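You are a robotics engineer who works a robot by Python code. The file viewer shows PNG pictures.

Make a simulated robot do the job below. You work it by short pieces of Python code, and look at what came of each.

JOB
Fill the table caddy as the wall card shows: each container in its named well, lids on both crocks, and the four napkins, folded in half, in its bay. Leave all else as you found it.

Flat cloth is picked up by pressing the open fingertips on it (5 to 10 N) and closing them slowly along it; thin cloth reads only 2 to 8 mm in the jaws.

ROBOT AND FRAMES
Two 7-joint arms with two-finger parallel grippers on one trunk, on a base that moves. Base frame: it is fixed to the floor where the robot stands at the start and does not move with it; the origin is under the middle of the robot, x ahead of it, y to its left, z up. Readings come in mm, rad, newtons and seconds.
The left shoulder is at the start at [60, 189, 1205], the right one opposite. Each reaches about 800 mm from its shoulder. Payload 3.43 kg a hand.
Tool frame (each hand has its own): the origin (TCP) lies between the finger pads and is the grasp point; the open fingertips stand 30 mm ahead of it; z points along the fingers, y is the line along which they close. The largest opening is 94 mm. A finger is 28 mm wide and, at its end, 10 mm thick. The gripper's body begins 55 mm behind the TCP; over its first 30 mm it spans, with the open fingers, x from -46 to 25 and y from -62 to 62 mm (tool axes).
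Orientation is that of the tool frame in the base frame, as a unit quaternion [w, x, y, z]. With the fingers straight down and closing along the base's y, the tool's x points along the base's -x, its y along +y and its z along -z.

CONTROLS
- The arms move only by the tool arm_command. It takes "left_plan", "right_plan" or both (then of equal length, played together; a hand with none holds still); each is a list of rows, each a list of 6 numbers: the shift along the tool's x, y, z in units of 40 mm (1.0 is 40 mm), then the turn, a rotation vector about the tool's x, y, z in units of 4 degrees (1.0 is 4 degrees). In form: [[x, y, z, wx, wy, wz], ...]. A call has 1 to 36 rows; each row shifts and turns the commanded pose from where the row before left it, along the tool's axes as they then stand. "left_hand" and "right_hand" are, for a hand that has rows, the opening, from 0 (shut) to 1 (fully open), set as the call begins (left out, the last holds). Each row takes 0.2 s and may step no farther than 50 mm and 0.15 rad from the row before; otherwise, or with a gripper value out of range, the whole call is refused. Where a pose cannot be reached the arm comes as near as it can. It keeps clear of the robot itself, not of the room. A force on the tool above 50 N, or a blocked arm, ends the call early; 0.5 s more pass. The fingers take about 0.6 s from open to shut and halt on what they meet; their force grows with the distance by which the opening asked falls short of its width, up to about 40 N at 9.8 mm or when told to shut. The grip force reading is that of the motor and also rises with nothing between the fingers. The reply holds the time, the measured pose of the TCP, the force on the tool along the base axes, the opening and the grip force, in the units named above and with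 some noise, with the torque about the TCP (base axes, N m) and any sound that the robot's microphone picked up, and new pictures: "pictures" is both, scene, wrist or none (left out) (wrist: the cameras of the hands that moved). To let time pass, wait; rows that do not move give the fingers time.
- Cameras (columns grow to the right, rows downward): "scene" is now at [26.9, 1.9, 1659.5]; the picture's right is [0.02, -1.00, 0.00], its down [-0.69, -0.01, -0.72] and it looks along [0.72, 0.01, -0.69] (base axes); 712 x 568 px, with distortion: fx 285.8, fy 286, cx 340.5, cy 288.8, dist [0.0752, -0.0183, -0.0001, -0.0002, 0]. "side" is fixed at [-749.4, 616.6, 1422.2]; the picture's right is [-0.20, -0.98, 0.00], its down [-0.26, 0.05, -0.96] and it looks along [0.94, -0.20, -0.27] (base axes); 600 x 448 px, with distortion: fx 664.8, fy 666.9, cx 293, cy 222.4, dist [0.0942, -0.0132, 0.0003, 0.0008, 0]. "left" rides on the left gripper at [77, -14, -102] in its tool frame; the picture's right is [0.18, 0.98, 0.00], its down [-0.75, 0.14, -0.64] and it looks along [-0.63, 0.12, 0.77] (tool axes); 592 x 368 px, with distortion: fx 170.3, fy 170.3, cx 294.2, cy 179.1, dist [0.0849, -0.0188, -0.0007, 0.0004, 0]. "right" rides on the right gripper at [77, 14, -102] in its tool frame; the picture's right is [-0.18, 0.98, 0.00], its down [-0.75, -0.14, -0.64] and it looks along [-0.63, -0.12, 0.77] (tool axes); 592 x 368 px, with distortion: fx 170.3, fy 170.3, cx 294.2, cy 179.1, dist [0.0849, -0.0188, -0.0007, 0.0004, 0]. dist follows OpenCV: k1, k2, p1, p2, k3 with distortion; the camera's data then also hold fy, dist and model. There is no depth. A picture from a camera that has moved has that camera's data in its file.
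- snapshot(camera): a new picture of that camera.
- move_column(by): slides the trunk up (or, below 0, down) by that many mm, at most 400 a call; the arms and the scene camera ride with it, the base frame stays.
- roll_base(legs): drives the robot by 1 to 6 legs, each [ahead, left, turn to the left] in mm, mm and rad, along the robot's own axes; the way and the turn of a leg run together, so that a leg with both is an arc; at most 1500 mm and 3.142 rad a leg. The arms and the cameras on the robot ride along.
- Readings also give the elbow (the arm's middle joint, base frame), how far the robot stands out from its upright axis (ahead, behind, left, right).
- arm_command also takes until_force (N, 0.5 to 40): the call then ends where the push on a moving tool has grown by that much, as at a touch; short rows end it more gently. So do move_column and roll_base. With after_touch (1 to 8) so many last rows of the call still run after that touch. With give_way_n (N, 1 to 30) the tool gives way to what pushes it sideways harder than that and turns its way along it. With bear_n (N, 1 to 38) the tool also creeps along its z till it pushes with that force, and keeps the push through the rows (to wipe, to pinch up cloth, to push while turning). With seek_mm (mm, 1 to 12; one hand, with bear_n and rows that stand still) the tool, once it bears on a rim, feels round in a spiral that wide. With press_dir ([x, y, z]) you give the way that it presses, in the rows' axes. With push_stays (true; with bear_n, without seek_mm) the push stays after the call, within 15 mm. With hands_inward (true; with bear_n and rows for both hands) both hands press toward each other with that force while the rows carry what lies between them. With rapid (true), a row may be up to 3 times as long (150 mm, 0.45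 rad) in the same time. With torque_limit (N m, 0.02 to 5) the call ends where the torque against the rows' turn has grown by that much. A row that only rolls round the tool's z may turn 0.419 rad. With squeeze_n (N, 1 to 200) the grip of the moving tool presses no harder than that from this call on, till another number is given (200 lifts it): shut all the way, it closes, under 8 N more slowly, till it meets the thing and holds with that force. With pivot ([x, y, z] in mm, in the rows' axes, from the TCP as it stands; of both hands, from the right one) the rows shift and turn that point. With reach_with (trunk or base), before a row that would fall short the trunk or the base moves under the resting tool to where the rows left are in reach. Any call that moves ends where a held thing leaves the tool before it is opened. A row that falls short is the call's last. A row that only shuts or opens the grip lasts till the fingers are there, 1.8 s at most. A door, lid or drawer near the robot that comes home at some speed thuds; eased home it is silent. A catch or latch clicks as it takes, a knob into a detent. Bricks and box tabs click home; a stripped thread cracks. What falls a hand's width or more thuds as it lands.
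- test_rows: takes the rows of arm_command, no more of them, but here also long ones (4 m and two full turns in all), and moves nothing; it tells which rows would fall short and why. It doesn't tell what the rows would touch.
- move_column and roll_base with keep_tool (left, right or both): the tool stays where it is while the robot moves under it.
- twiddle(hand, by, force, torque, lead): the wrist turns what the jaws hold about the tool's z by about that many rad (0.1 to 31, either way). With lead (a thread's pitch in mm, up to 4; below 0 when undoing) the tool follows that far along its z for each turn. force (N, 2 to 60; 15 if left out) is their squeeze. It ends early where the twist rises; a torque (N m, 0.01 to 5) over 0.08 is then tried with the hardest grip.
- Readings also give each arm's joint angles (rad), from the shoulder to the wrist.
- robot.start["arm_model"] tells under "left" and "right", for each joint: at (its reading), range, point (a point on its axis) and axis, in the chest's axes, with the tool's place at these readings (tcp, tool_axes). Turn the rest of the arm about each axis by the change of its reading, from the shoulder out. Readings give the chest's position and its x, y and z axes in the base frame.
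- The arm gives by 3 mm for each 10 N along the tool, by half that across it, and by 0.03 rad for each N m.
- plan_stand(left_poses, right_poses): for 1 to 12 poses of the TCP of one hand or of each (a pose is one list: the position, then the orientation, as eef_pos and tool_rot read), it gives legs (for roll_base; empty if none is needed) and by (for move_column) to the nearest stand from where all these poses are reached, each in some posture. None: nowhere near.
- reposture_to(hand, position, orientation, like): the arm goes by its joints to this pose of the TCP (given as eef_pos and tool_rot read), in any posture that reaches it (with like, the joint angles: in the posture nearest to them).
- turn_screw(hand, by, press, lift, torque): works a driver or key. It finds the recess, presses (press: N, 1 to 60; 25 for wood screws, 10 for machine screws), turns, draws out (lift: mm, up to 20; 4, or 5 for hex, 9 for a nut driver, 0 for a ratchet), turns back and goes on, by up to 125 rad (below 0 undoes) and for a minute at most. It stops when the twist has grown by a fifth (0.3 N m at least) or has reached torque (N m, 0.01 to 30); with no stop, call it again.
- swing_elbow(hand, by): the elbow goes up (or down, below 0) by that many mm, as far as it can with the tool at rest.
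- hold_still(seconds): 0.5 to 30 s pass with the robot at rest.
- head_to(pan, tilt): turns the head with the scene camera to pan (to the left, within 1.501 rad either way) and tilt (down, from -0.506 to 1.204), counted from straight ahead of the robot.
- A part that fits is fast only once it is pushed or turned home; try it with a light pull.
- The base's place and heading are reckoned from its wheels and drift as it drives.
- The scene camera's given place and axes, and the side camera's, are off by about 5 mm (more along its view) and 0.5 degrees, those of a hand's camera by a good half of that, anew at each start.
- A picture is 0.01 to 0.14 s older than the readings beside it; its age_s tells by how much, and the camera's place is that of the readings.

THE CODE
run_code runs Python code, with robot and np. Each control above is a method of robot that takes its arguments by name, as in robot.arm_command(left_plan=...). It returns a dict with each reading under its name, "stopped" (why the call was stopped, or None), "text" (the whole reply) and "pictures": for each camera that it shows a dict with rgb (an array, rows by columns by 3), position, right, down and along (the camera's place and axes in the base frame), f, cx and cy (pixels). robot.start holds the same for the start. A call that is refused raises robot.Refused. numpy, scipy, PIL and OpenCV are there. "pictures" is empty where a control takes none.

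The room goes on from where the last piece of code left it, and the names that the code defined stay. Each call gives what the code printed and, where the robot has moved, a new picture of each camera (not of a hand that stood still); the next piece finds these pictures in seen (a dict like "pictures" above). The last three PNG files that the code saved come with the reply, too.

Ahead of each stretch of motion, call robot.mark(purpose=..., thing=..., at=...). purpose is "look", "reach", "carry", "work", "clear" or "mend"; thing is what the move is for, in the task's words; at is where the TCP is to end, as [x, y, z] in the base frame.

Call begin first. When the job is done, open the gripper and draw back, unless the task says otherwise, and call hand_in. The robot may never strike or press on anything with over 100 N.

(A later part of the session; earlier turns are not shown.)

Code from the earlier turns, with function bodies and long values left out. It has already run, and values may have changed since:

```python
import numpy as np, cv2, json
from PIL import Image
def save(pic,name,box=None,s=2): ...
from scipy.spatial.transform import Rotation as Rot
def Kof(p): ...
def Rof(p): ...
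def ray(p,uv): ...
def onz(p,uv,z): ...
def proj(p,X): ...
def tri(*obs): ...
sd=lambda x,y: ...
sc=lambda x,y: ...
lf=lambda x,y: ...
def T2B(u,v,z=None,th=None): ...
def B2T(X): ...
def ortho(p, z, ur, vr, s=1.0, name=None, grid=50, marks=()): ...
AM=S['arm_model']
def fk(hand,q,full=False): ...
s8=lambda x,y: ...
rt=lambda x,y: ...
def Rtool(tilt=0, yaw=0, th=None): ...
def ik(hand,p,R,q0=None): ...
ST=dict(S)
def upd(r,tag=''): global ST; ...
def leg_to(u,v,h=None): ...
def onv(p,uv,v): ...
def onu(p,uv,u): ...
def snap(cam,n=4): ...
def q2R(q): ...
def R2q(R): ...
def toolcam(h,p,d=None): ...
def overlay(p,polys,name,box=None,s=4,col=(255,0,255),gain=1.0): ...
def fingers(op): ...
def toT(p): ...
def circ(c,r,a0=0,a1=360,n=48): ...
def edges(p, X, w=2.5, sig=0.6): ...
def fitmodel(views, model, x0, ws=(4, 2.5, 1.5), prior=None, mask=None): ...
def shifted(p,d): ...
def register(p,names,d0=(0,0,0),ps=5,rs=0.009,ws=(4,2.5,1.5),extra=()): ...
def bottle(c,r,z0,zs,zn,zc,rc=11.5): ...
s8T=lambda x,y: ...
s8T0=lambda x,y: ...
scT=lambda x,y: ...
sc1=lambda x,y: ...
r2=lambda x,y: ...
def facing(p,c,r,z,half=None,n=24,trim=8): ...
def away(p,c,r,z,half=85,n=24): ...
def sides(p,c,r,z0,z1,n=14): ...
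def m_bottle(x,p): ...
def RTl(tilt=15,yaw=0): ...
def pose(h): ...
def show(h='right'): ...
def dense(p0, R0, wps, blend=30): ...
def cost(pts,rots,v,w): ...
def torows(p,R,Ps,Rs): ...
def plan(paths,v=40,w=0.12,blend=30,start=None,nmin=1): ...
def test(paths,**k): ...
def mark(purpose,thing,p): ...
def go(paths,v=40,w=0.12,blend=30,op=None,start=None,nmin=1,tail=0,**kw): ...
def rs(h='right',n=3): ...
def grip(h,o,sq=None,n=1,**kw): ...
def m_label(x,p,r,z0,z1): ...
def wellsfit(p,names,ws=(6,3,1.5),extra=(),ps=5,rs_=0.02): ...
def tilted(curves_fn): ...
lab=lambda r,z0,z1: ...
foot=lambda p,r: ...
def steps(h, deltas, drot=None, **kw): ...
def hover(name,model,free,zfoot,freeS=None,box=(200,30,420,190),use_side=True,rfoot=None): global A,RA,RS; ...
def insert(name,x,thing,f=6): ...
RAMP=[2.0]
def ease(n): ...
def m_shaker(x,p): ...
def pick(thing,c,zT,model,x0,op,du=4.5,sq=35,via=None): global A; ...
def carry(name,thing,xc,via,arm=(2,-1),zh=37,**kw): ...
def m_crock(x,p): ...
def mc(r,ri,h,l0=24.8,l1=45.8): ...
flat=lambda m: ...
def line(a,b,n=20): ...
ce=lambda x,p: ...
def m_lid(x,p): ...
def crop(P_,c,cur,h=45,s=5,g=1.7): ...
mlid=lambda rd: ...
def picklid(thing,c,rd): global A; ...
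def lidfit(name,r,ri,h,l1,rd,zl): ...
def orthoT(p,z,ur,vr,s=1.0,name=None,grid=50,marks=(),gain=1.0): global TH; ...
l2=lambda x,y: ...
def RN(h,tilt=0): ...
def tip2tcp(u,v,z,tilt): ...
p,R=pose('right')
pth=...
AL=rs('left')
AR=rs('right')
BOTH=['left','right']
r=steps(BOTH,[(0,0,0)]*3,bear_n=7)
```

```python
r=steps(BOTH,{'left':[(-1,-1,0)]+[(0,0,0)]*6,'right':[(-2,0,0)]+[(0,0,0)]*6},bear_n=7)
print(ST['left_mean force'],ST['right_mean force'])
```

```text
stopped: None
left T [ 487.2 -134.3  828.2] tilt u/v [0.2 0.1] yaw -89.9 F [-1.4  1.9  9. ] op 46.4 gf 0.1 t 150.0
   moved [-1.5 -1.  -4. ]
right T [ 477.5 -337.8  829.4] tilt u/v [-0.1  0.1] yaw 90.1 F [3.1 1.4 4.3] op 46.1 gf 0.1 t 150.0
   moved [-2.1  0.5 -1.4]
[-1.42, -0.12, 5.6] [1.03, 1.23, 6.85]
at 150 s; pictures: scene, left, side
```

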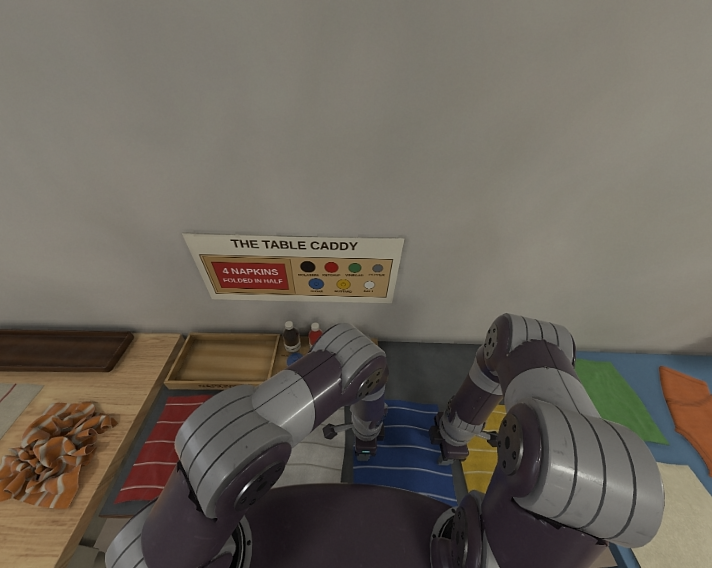

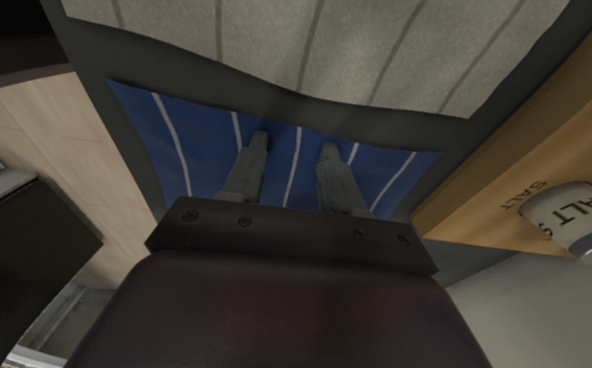

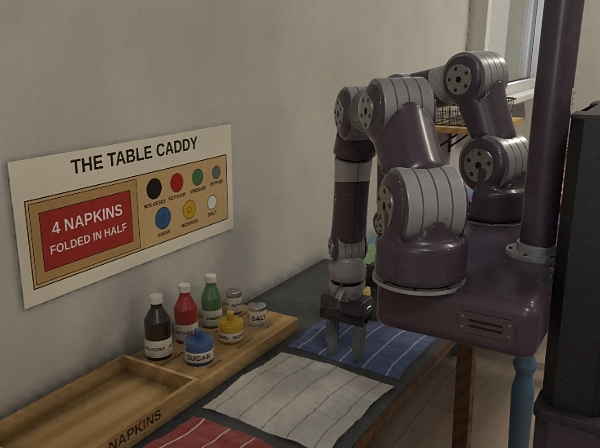

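```python
r=steps(BOTH,[(0,0,0)]*8,bear_n=7,left_hand=0,right_hand=0,squeeze_n=7.5)
print(ST['left_mean force'],ST['right_mean force'])
def pics(box=(170,40,420,230),s=2.8,g=1.7,sbox=None,ss=5,name='a.png'):
    global AL,AR,SD
    AL=rs('left');AR=rs('right')
    Image.fromarray(np.hstack([overlay(P_,[],None,box,s,gain=g) for P_ in(AL,AR)])).save(name)
    if sbox: SD=toT(snap('side',3));overlay(SD,[],'b.png',sbox,ss,gain=1.6)
pics(sbox=(260,270,450,400),ss=6)
```

```text
stopped: None
left T [ 487.6 -134.5  828.2] tilt u/v [ 0.3 -0. ] yaw -89.9 F [ 0.5  1.5 12.8] op 2.2 gf 13.2 t 154.7
   moved [ 0.3 -0.2  0. ]
right T [ 476.3 -337.9  829.2] tilt u/v [0.  0.3] yaw 89.9 F [-0.7  1.5  4.1] op 2.2 gf 14.4 t 154.7
   moved [-1.1 -0.1 -0.2]
[-0.01, 0.46, 7.25] [-1.52, 0.08, 7.0]
at 155 s; pictures: scene, right, left, side, a.png, b.png
```

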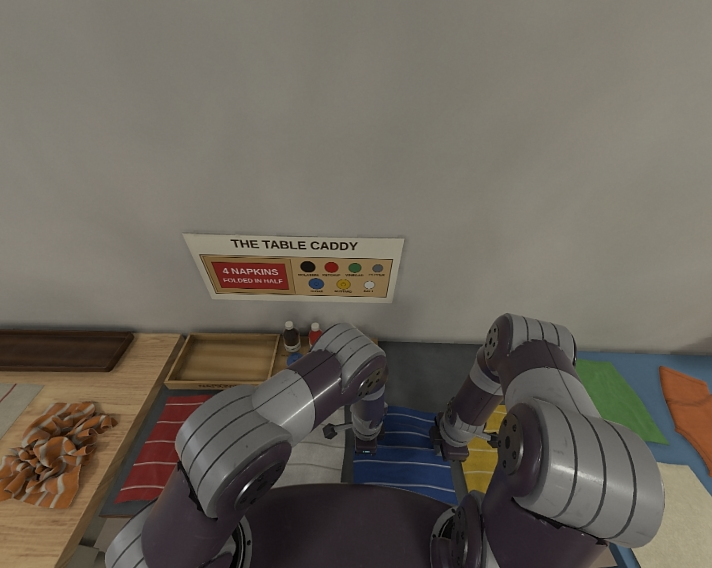

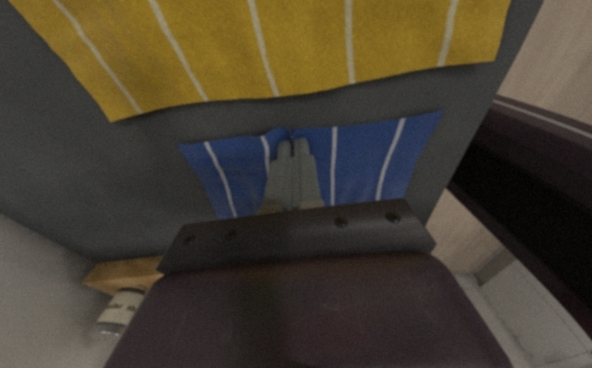

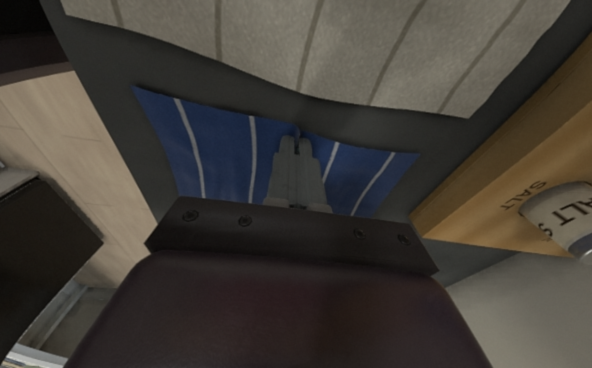

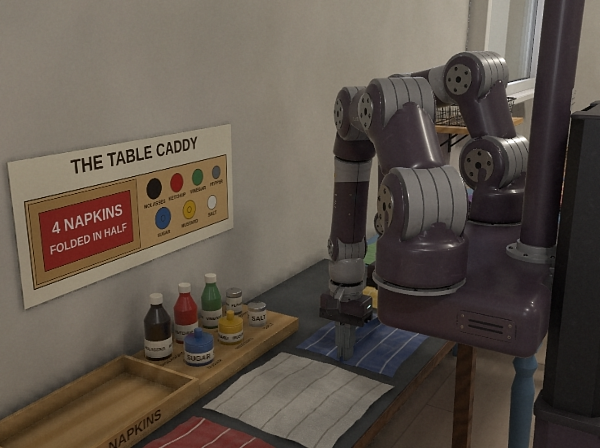

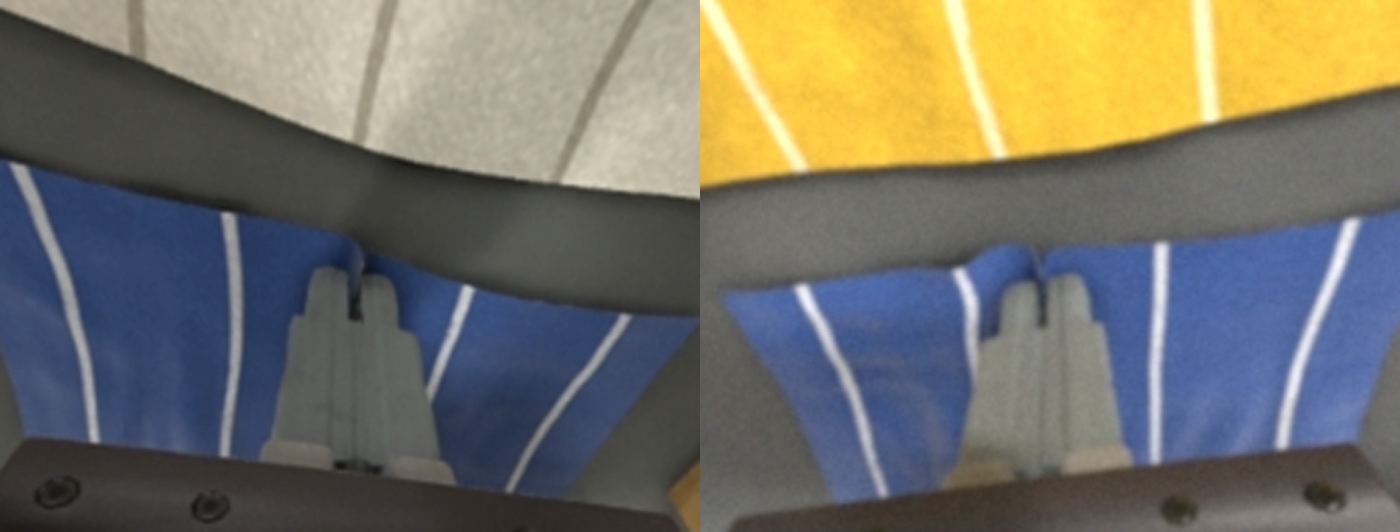

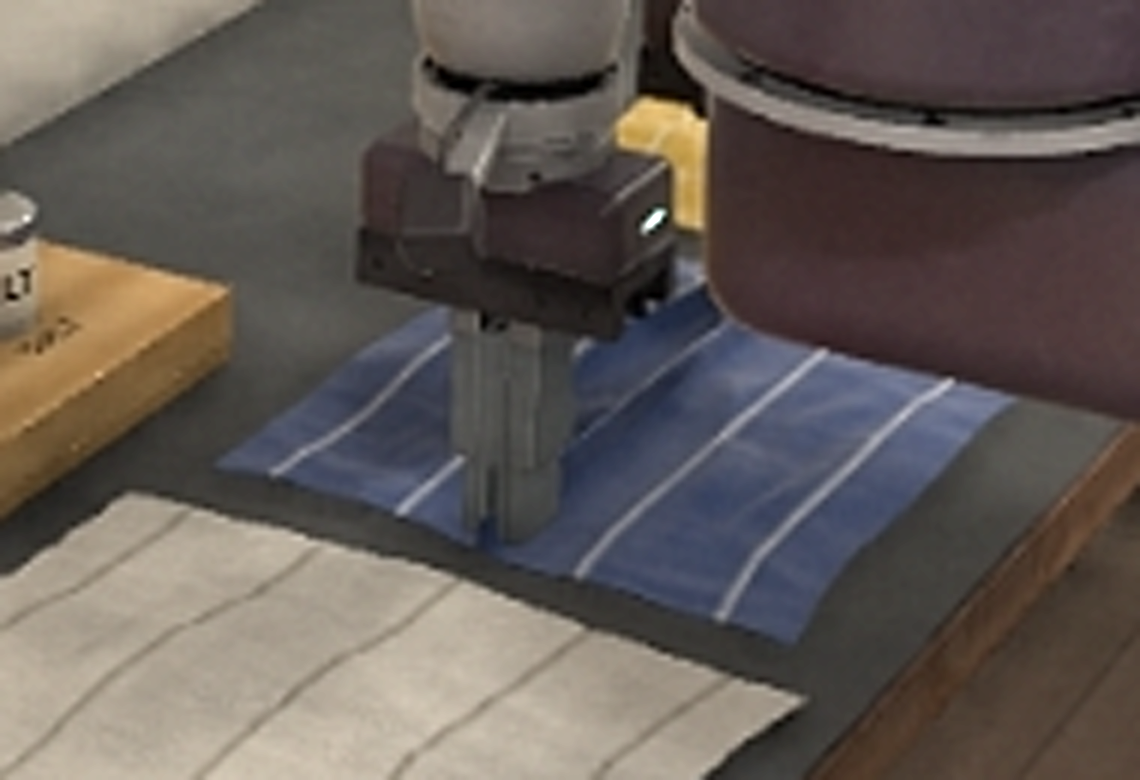

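```python
mark('work','blue napkin, fold in half',(482,-338,975))
go({'left':[((487.5,-134,974),RN('left'))],'right':[((482,-338.5,975),RN('right'))]},v=22,op={'left':0,'right':0},squeeze_n=30,tail=2)
pics(sbox=(260,230,450,400),ss=5)
```

```text
["left joints allow a turn about the tool's z of: [2.094, -3.665]", "right joints allow a turn about the tool's z of: [0.0, 0.0]"]
left T [ 488.  -133.8  971.7] tilt u/v [-0.4 -0.2] yaw -89.9 F [-0.4 -1.1  0. ] op 1.9 gf 40.1 t 157.3
   err [ 0.5  0.2 -2.3] [-3.  7.  2.]
right T [ 481.6 -337.1  971.3] tilt u/v [ 0.5 -0. ] yaw 90.2 F [ 0.4  1.  -0.3] op 1.9 gf 40.0 t 157.3
   err [-0.4  1.4 -3.7] [-1. -9.  4.]
at 158 s; pictures: scene, right, left, side, a.png, b.png
```

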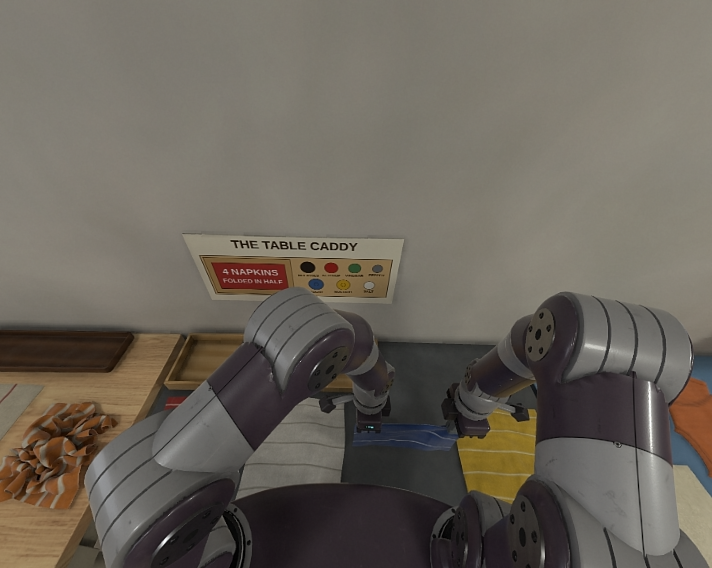

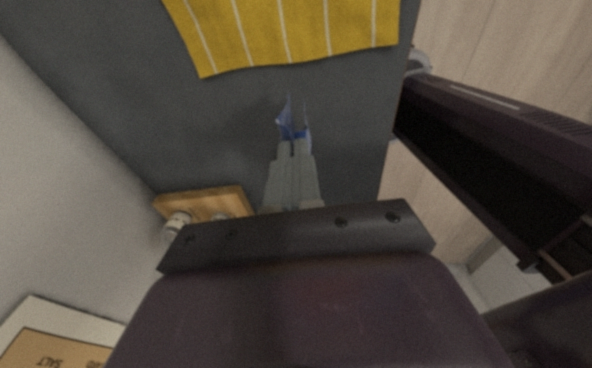

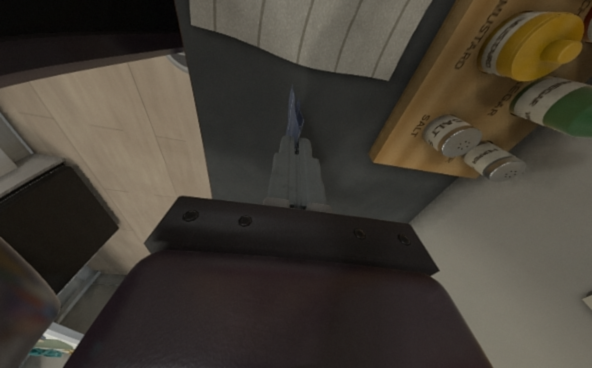

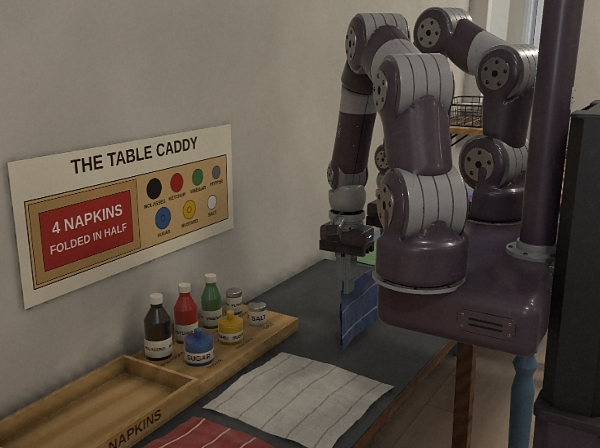

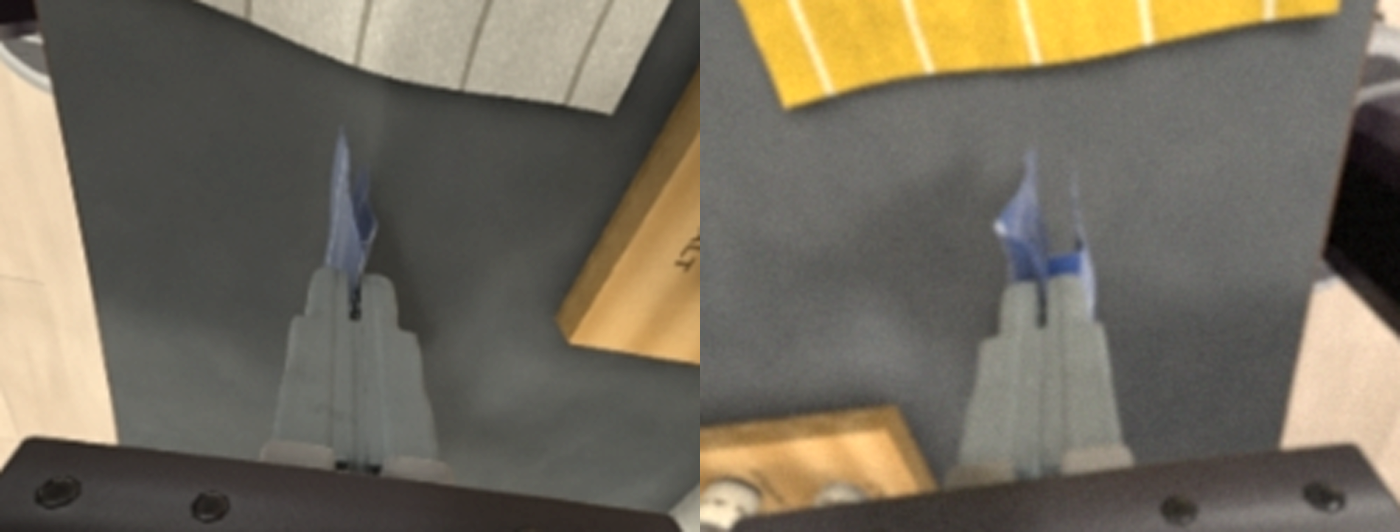

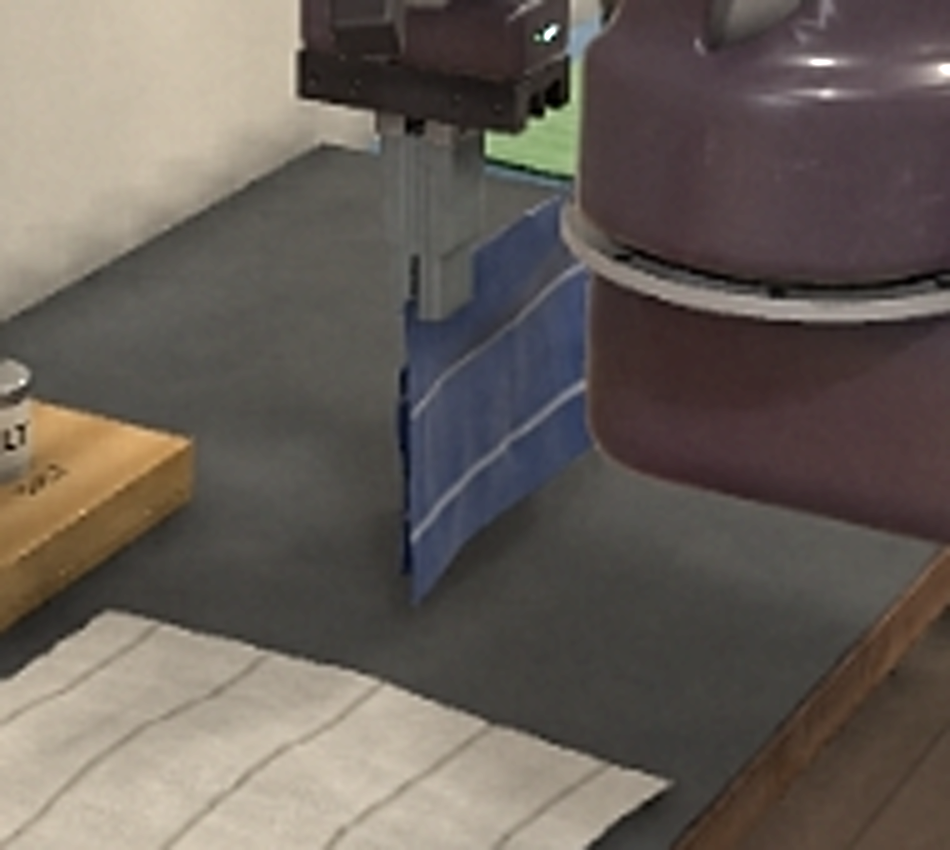

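```python
print(ST['left_joint angles'],ST['right_joint angles'])
mark('carry','blue napkin to the bay',(775,187,980))
r=upd(robot.roll_base(legs=[leg_to(192,138)]),'left');print(r['stopped'],B2T(ST['robot x, y, heading']),ST['robot x, y, heading'][2])
show('left');show('right')
def twin(wps,half,dl=(5,2,0),dr=(1,0,0)):
    # wps: (u, v, z of the fingertips' middle, tilt[, blend])
    out={}
    for h,sg,d in(('left',1,dl),('right',-1,dr)):
        out[h]=[(tip2tcp(w[0],w[1]+sg*half,w[2],w[3])+d,RN(h,w[3]))+tuple(w[4:]) for w in wps]
    return out
half=(pose('left')[0][1]-pose('right')[0][1])/2-1;print(half)
pth=twin([(530,288,975,6,90),(780,288,972,30,25),(782,288,935,32)],half)
test(pth,v=32);
```

```text
[-0.799, 0.33, 0.658, 1.747, 0.017, 0.407, -0.785] [0.302, -0.079, 1.007, 1.948, 0.002, 0.255, -1.878]
None [192.3 144.2   0.8] 0.817
left T [489.5  86.6 971.5] tilt u/v [-0.3 -0.4] yaw -89.5 F [ 0.  -1.6  0.1] op 1.9 gf 39.9 t 160.0
right T [ 484.7 -117.3  971.7] tilt u/v [ 0.5 -0. ] yaw 90.6 F [ 0.2  1.7 -0.4] op 1.9 gf 40.0 t 160.0
100.97196477475019
20 rows: every row is in reach
at 160 s; pictures: scene, right, left, side
```

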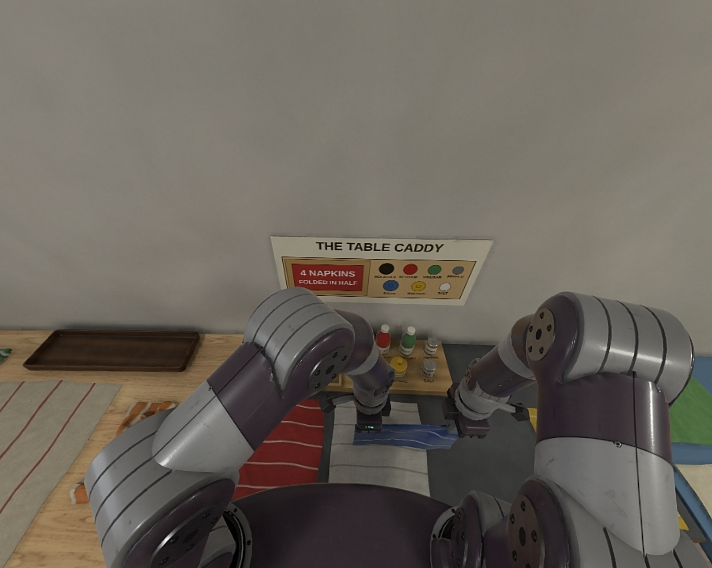

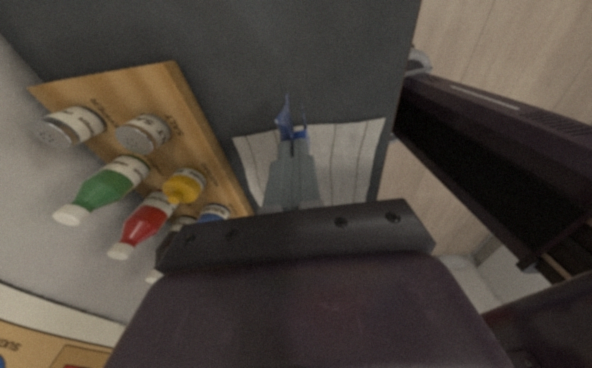

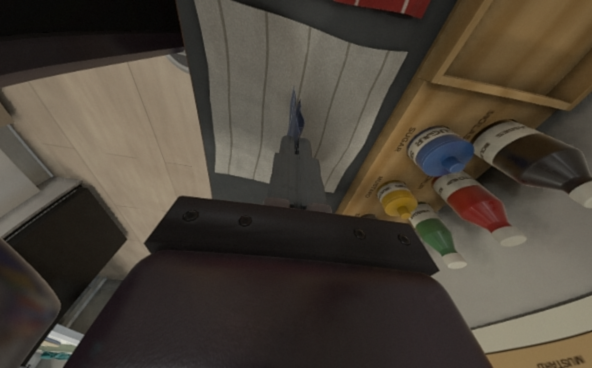

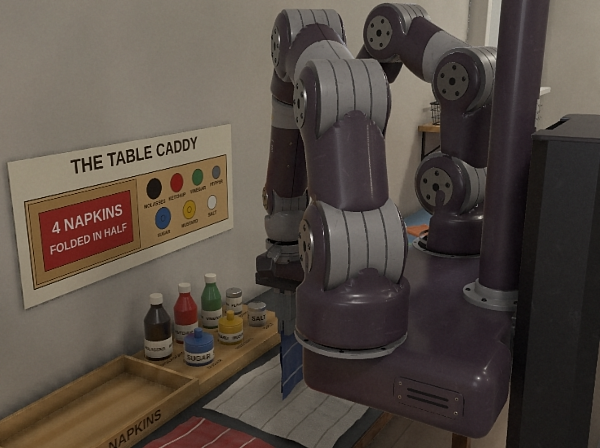

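```python
AL=rs('left');AR=rs('right')
def baylines(z=843):
    return [line((633,138,z),(811,138,z)),line((633,138,z),(633,438,z)),line((641,146,z),(803,146,z)),line((641,146,z),(641,430,z)),line((803,146,z),(803,430,z)),line((641,430,z),(803,430,z))]
a=orthoT(AL,843,(600,850),(60,260),3,marks=[(633,138),(641,146),(803,146),(811,138)],gain=1.5)
b=orthoT(AR,828,(600,850),(-240,-40),3,marks=[(631.8,-199.9),(694,-130.3,20.5),(773,-153.8,18.5),(811,-200.9)],gain=1.5)
Image.fromarray(np.hstack([a,b])).save('a.png')
```

```text
at 161 s; pictures: a.png
```

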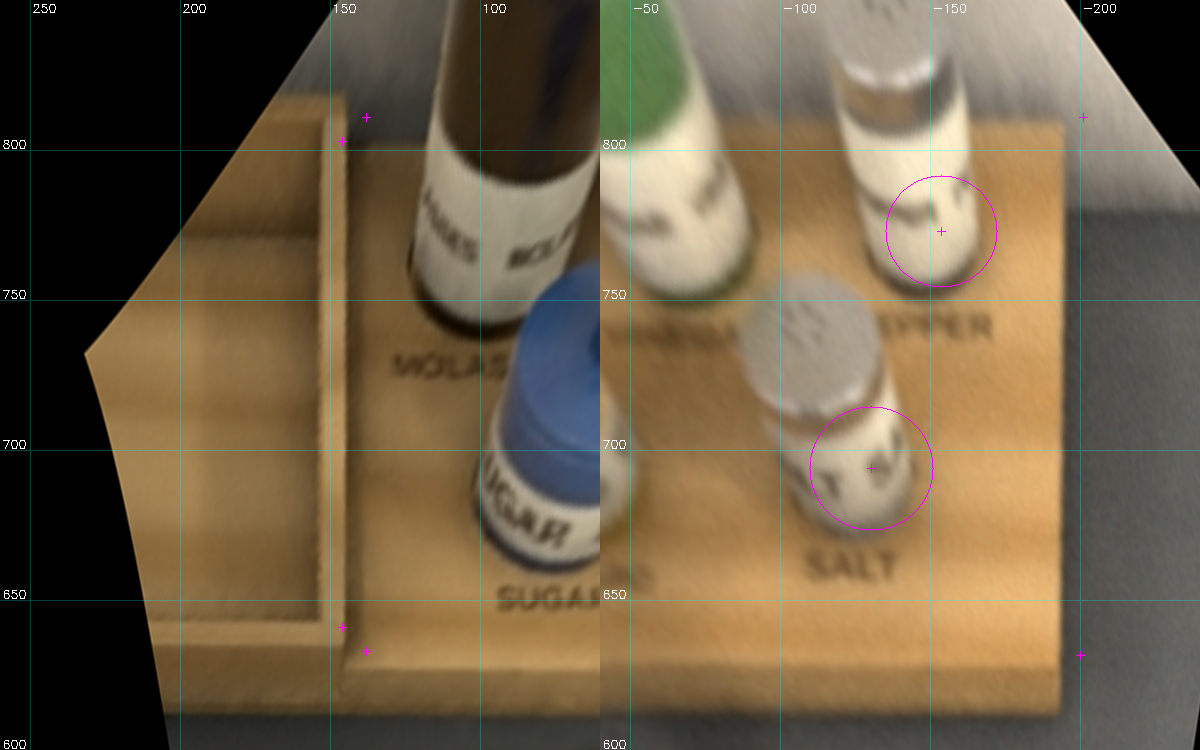

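```python
DL=np.array([4.,7,0]);DR=np.array([-1.,6,0])
pth=twin([(530,288,975,6,90),(778,288,972,30,25),(780,288,935,32)],99.5,DL,DR)
mark('carry','blue napkin to the bay',pth['right'][-1][0])
RAMP[0]=3.5
go(pth,v=32,tail=2)
print(ST['left_joint angles'],ST['right_joint angles'])
pics(box=(140,20,450,230),s=2.3,sbox=(0,250,240,448),ss=5)
```

```text
["left joints allow a turn about the tool's z of: [1.047, -6.283]", "right joints allow a turn about the tool's z of: [3.665, -3.142]"]
left T [769.1 393.  960.8] tilt u/v [32.2  0.2] yaw -89.8 F [ 0.5 -0.9  0.5] op 1.9 gf 39.9 t 166.3
   err [ 1.  -1.5  0.4] [ 1. -4.  4.]
right T [763.5 193.2 960.1] tilt u/v [31.9  0. ] yaw 90.1 F [0.3 0.3 0.1] op 1.9 gf 40.5 t 166.3
   err [ 0.4 -1.3 -0.3] [-1.  2.  1.]
[0.141, 0.387, 1.105, 1.002, 0.714, 0.115, -2.405] [-0.532, 0.654, 0.829, 0.915, -0.85, 0.368, -0.288]
at 167 s; pictures: scene, right, left, side, a.png, b.png
```

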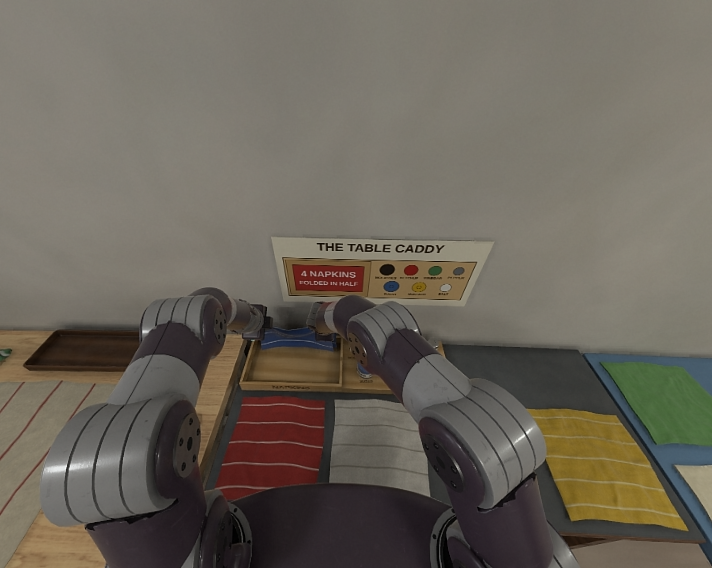

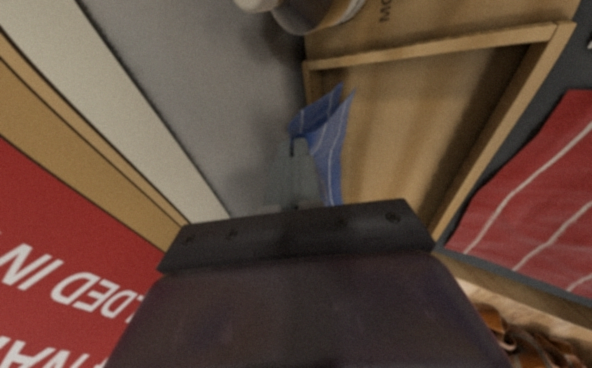

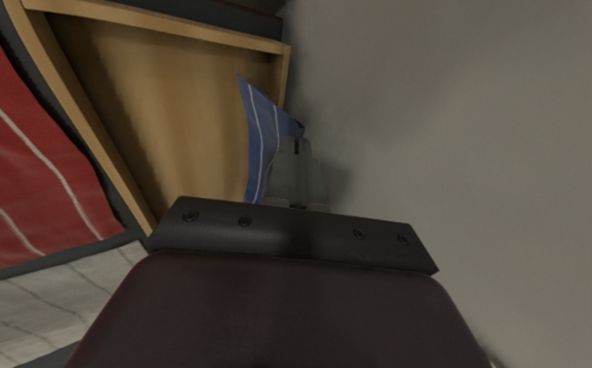

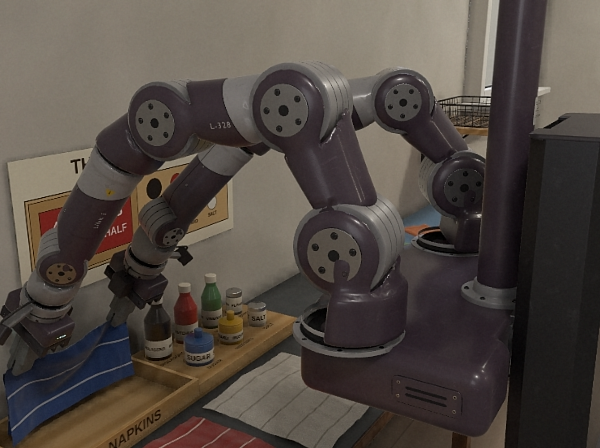

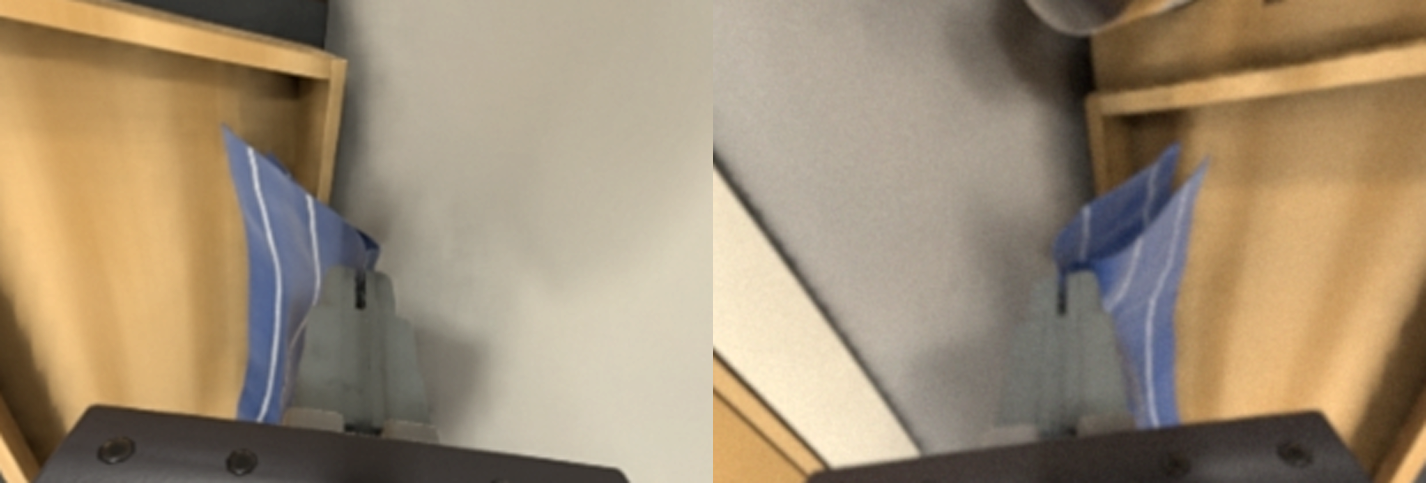

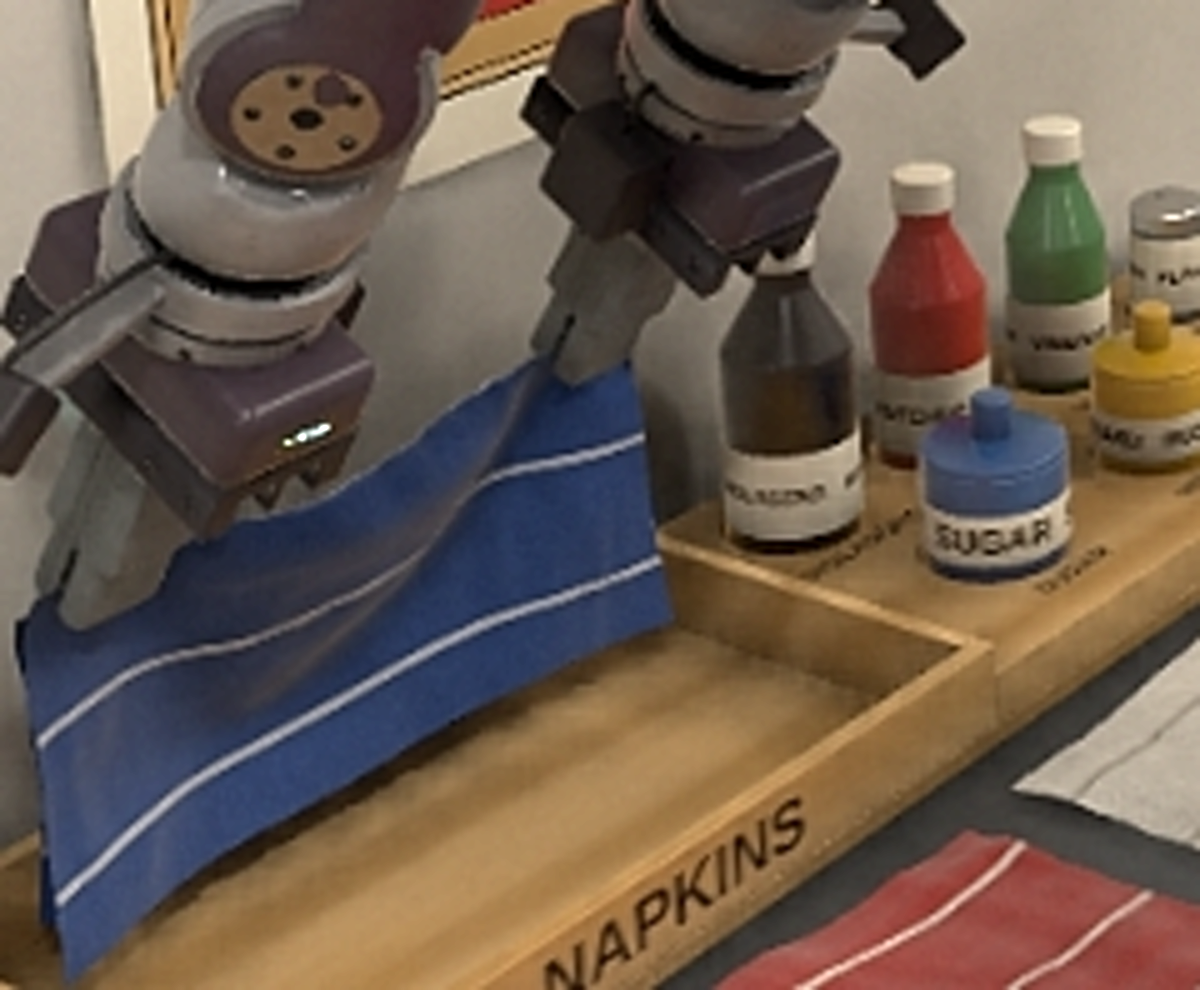

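```python
SDreg=lambda P_:shifted(P_,np.array([7.8,-9.1,-4,.0014,.0006,-.0065]))
a=orthoT(AL,843,(600,850),(280,480),3,marks=[(641,430),(803,430),(811,438),(633,438)],gain=1.5)
b=orthoT(AR,843,(600,850),(100,300),3,marks=[(633,138),(641,146),(803,146),(811,138)],gain=1.5)
Image.fromarray(np.hstack([a,b])).save('a.png')
SDr=SDreg(SD)
WL=shifted(AL,np.r_[-DL,0,0,0]);WR=shifted(AR,np.r_[-DR,0,0,0])
f23=lambda x,y:(140+(x+.5)/2.3-.5,20+(y+.5)/2.3-.5);f5=lambda x,y:((x+.5)/5-.5,250+(y+.5)/5-.5)
print('left near',tri((WL,f23(222,122)),(SDr,f5(70,981))))
print('right near',tri((WR,f23(1210-713,155)),(SDr,f5(674,622))))
print('right far',onz(WR,f23(1179-713,142),832))
```

```text
left near (array([766.9, 414.7, 821.7]), [4.1, 4.1])
right near (array([761. , 166.9, 826.6]), [1.3, 1.3])
right far [775.3 159.8 832. ]
at 167 s; pictures: a.png
```

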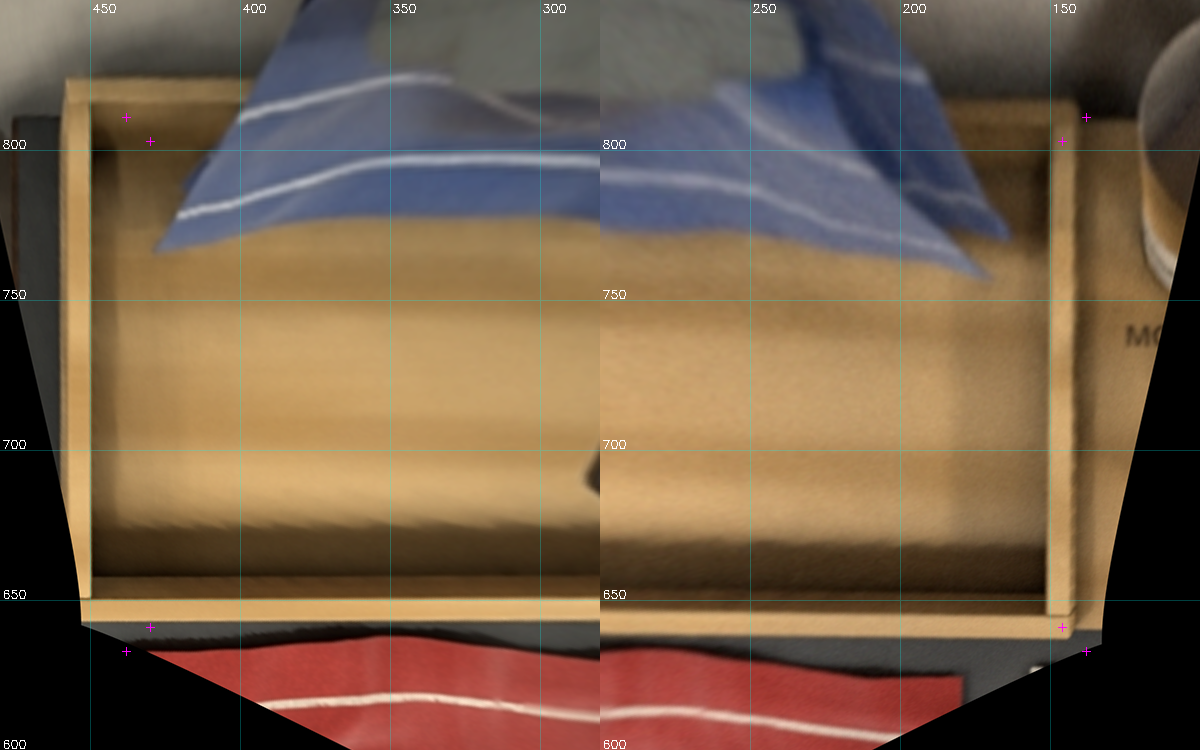

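```python
DL=np.array([11.,11,0]);DR=np.array([5.,10,0])
pth=twin([(797,288,930,32,6),(796,288,918,32,5),(774,288,910,31,12),(748,288,890,28)],99.5,DL,DR)
mark('carry','blue napkin into the bay',tip2tcp(684,188,820,22)+DR)
RAMP[0]=2
go(pth,v=10,tail=1)
pics(box=(140,20,450,230),s=2.3,sbox=(0,290,240,448),ss=5)
```

```text
["left joints allow a turn about the tool's z of: [1.047, -6.283]", "right joints allow a turn about the tool's z of: [3.665, -3.142]"]
left T [743.3 398.9 915.8] tilt u/v [27.8 -0.3] yaw -90.2 F [ 0.3 -0.7 -0.1] op 1.9 gf 40.1 t 169.5
   err [-1.6  0.4 -0.7] [-3.  4. -5.]
right T [739.  198.4 915.7] tilt u/v [27.9 -0.2] yaw 90.2 F [0.7 0.3 0.1] op 1.9 gf 40.2 t 169.5
   err [ 0.  -0.1 -0.8] [-4.  2.  2.]
at 170 s; pictures: scene, right, left, side, a.png, b.png
```

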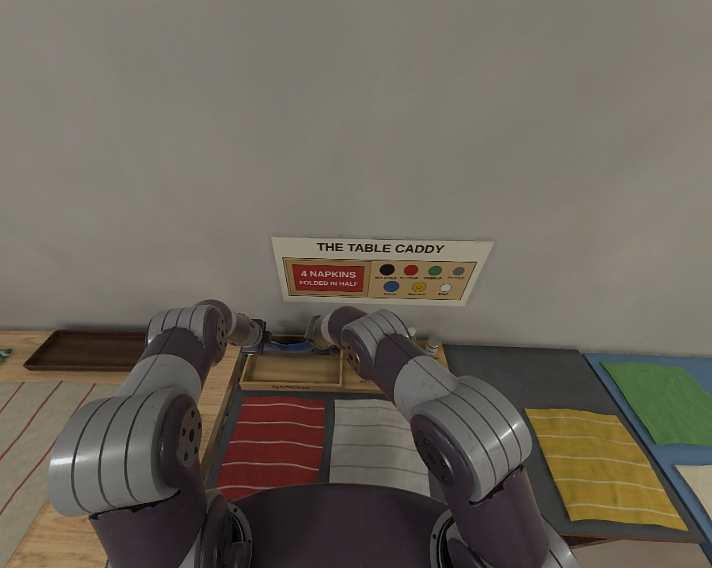

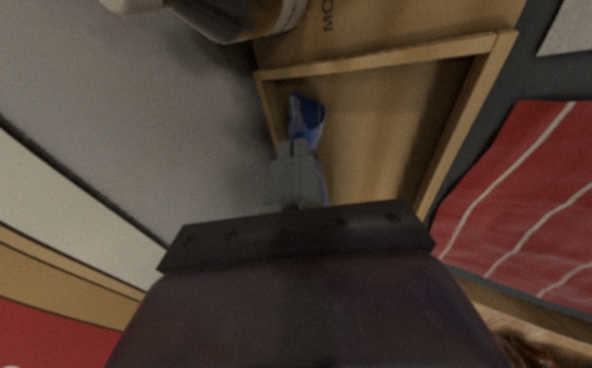

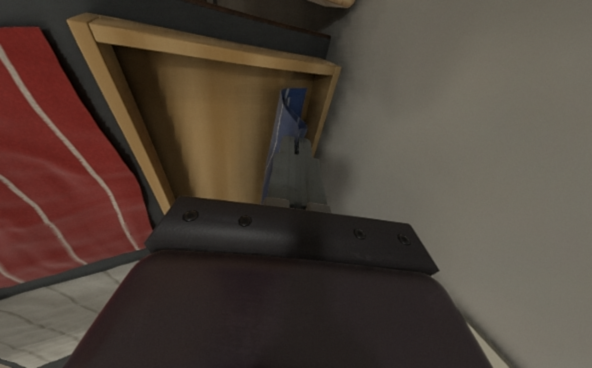

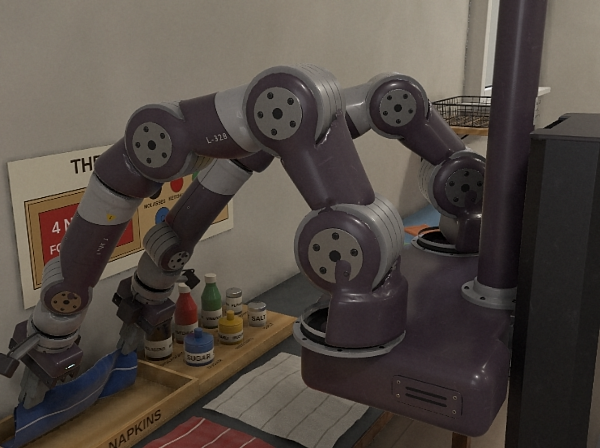

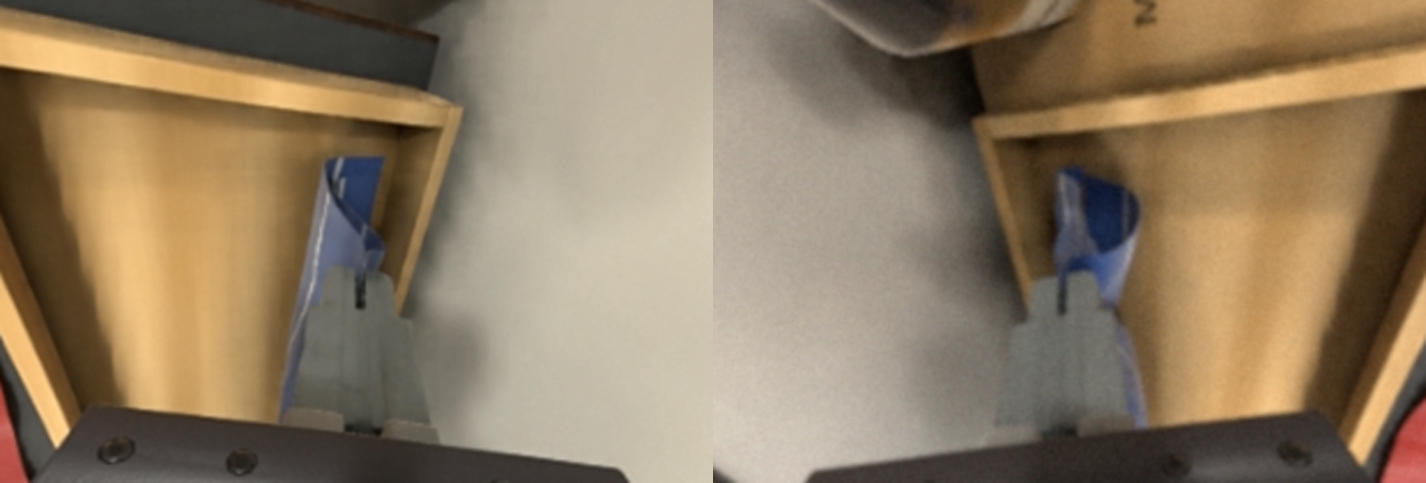

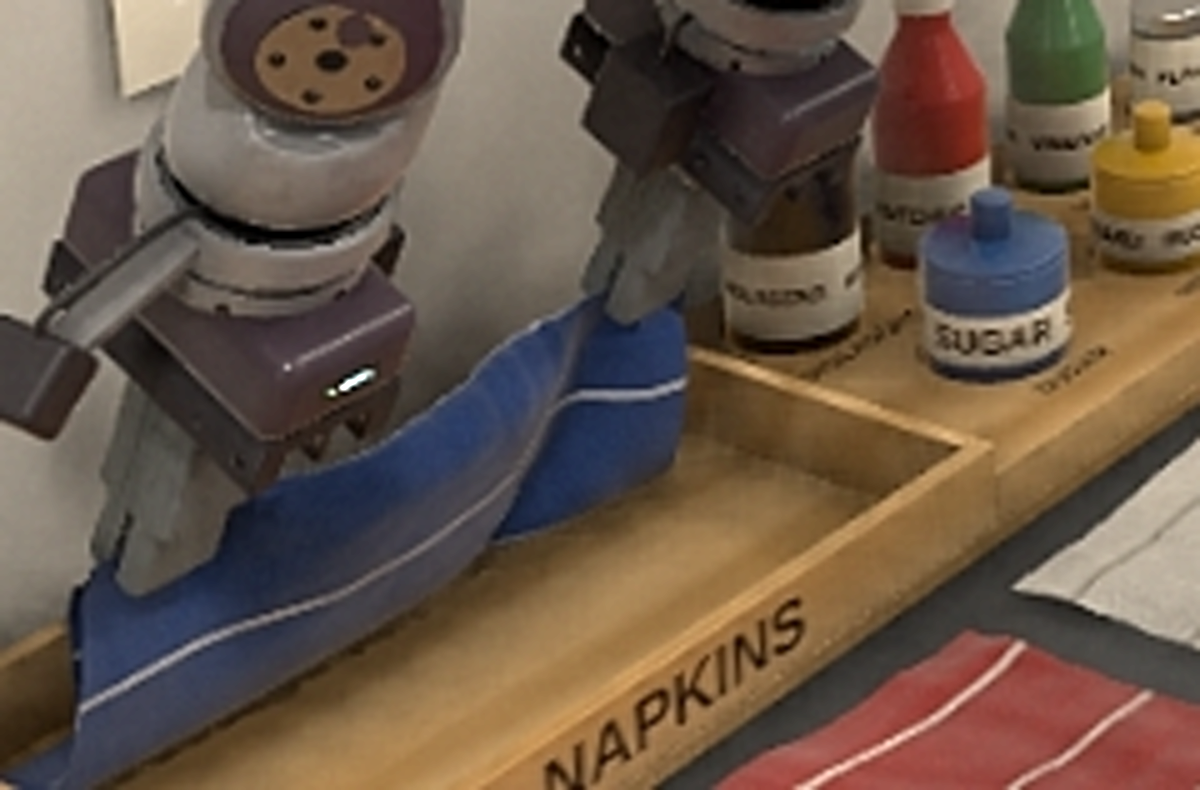

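```python
pth=twin([(714,288,857,26,15),(683,288,823,24)],99.5,DL,DR)
go(pth,v=14,tail=1)
pics(box=(140,20,450,230),s=2.3,sbox=(0,290,240,448),ss=5)
a=orthoT(AL,811,(620,850),(300,480),3.4,gain=1.5);b=orthoT(AR,811,(620,850),(120,300),3.4,gain=1.5)
Image.fromarray(np.hstack([a,b])).save('c.png')
```

```text
["left joints allow a turn about the tool's z of: [0.873, -6.283]", "right joints allow a turn about the tool's z of: [3.491, -3.84]"]
left T [682.9 398.6 850.7] tilt u/v [24.1  0.3] yaw -90.1 F [ 0.1 -0.6  0.6] op 1.9 gf 40.0 t 172.1
   err [1.1 0.1 0.3] [ 5. -2.  1.]
right T [675.8 199.  850.4] tilt u/v [24.5 -0.1] yaw 89.8 F [0.5 0.3 0.1] op 1.9 gf 40.0 t 172.1
   err [ 0.   0.5 -0. ] [ 0. -9. -3.]
at 172 s; pictures: scene, right, left, side, a.png, b.png, c.png
```

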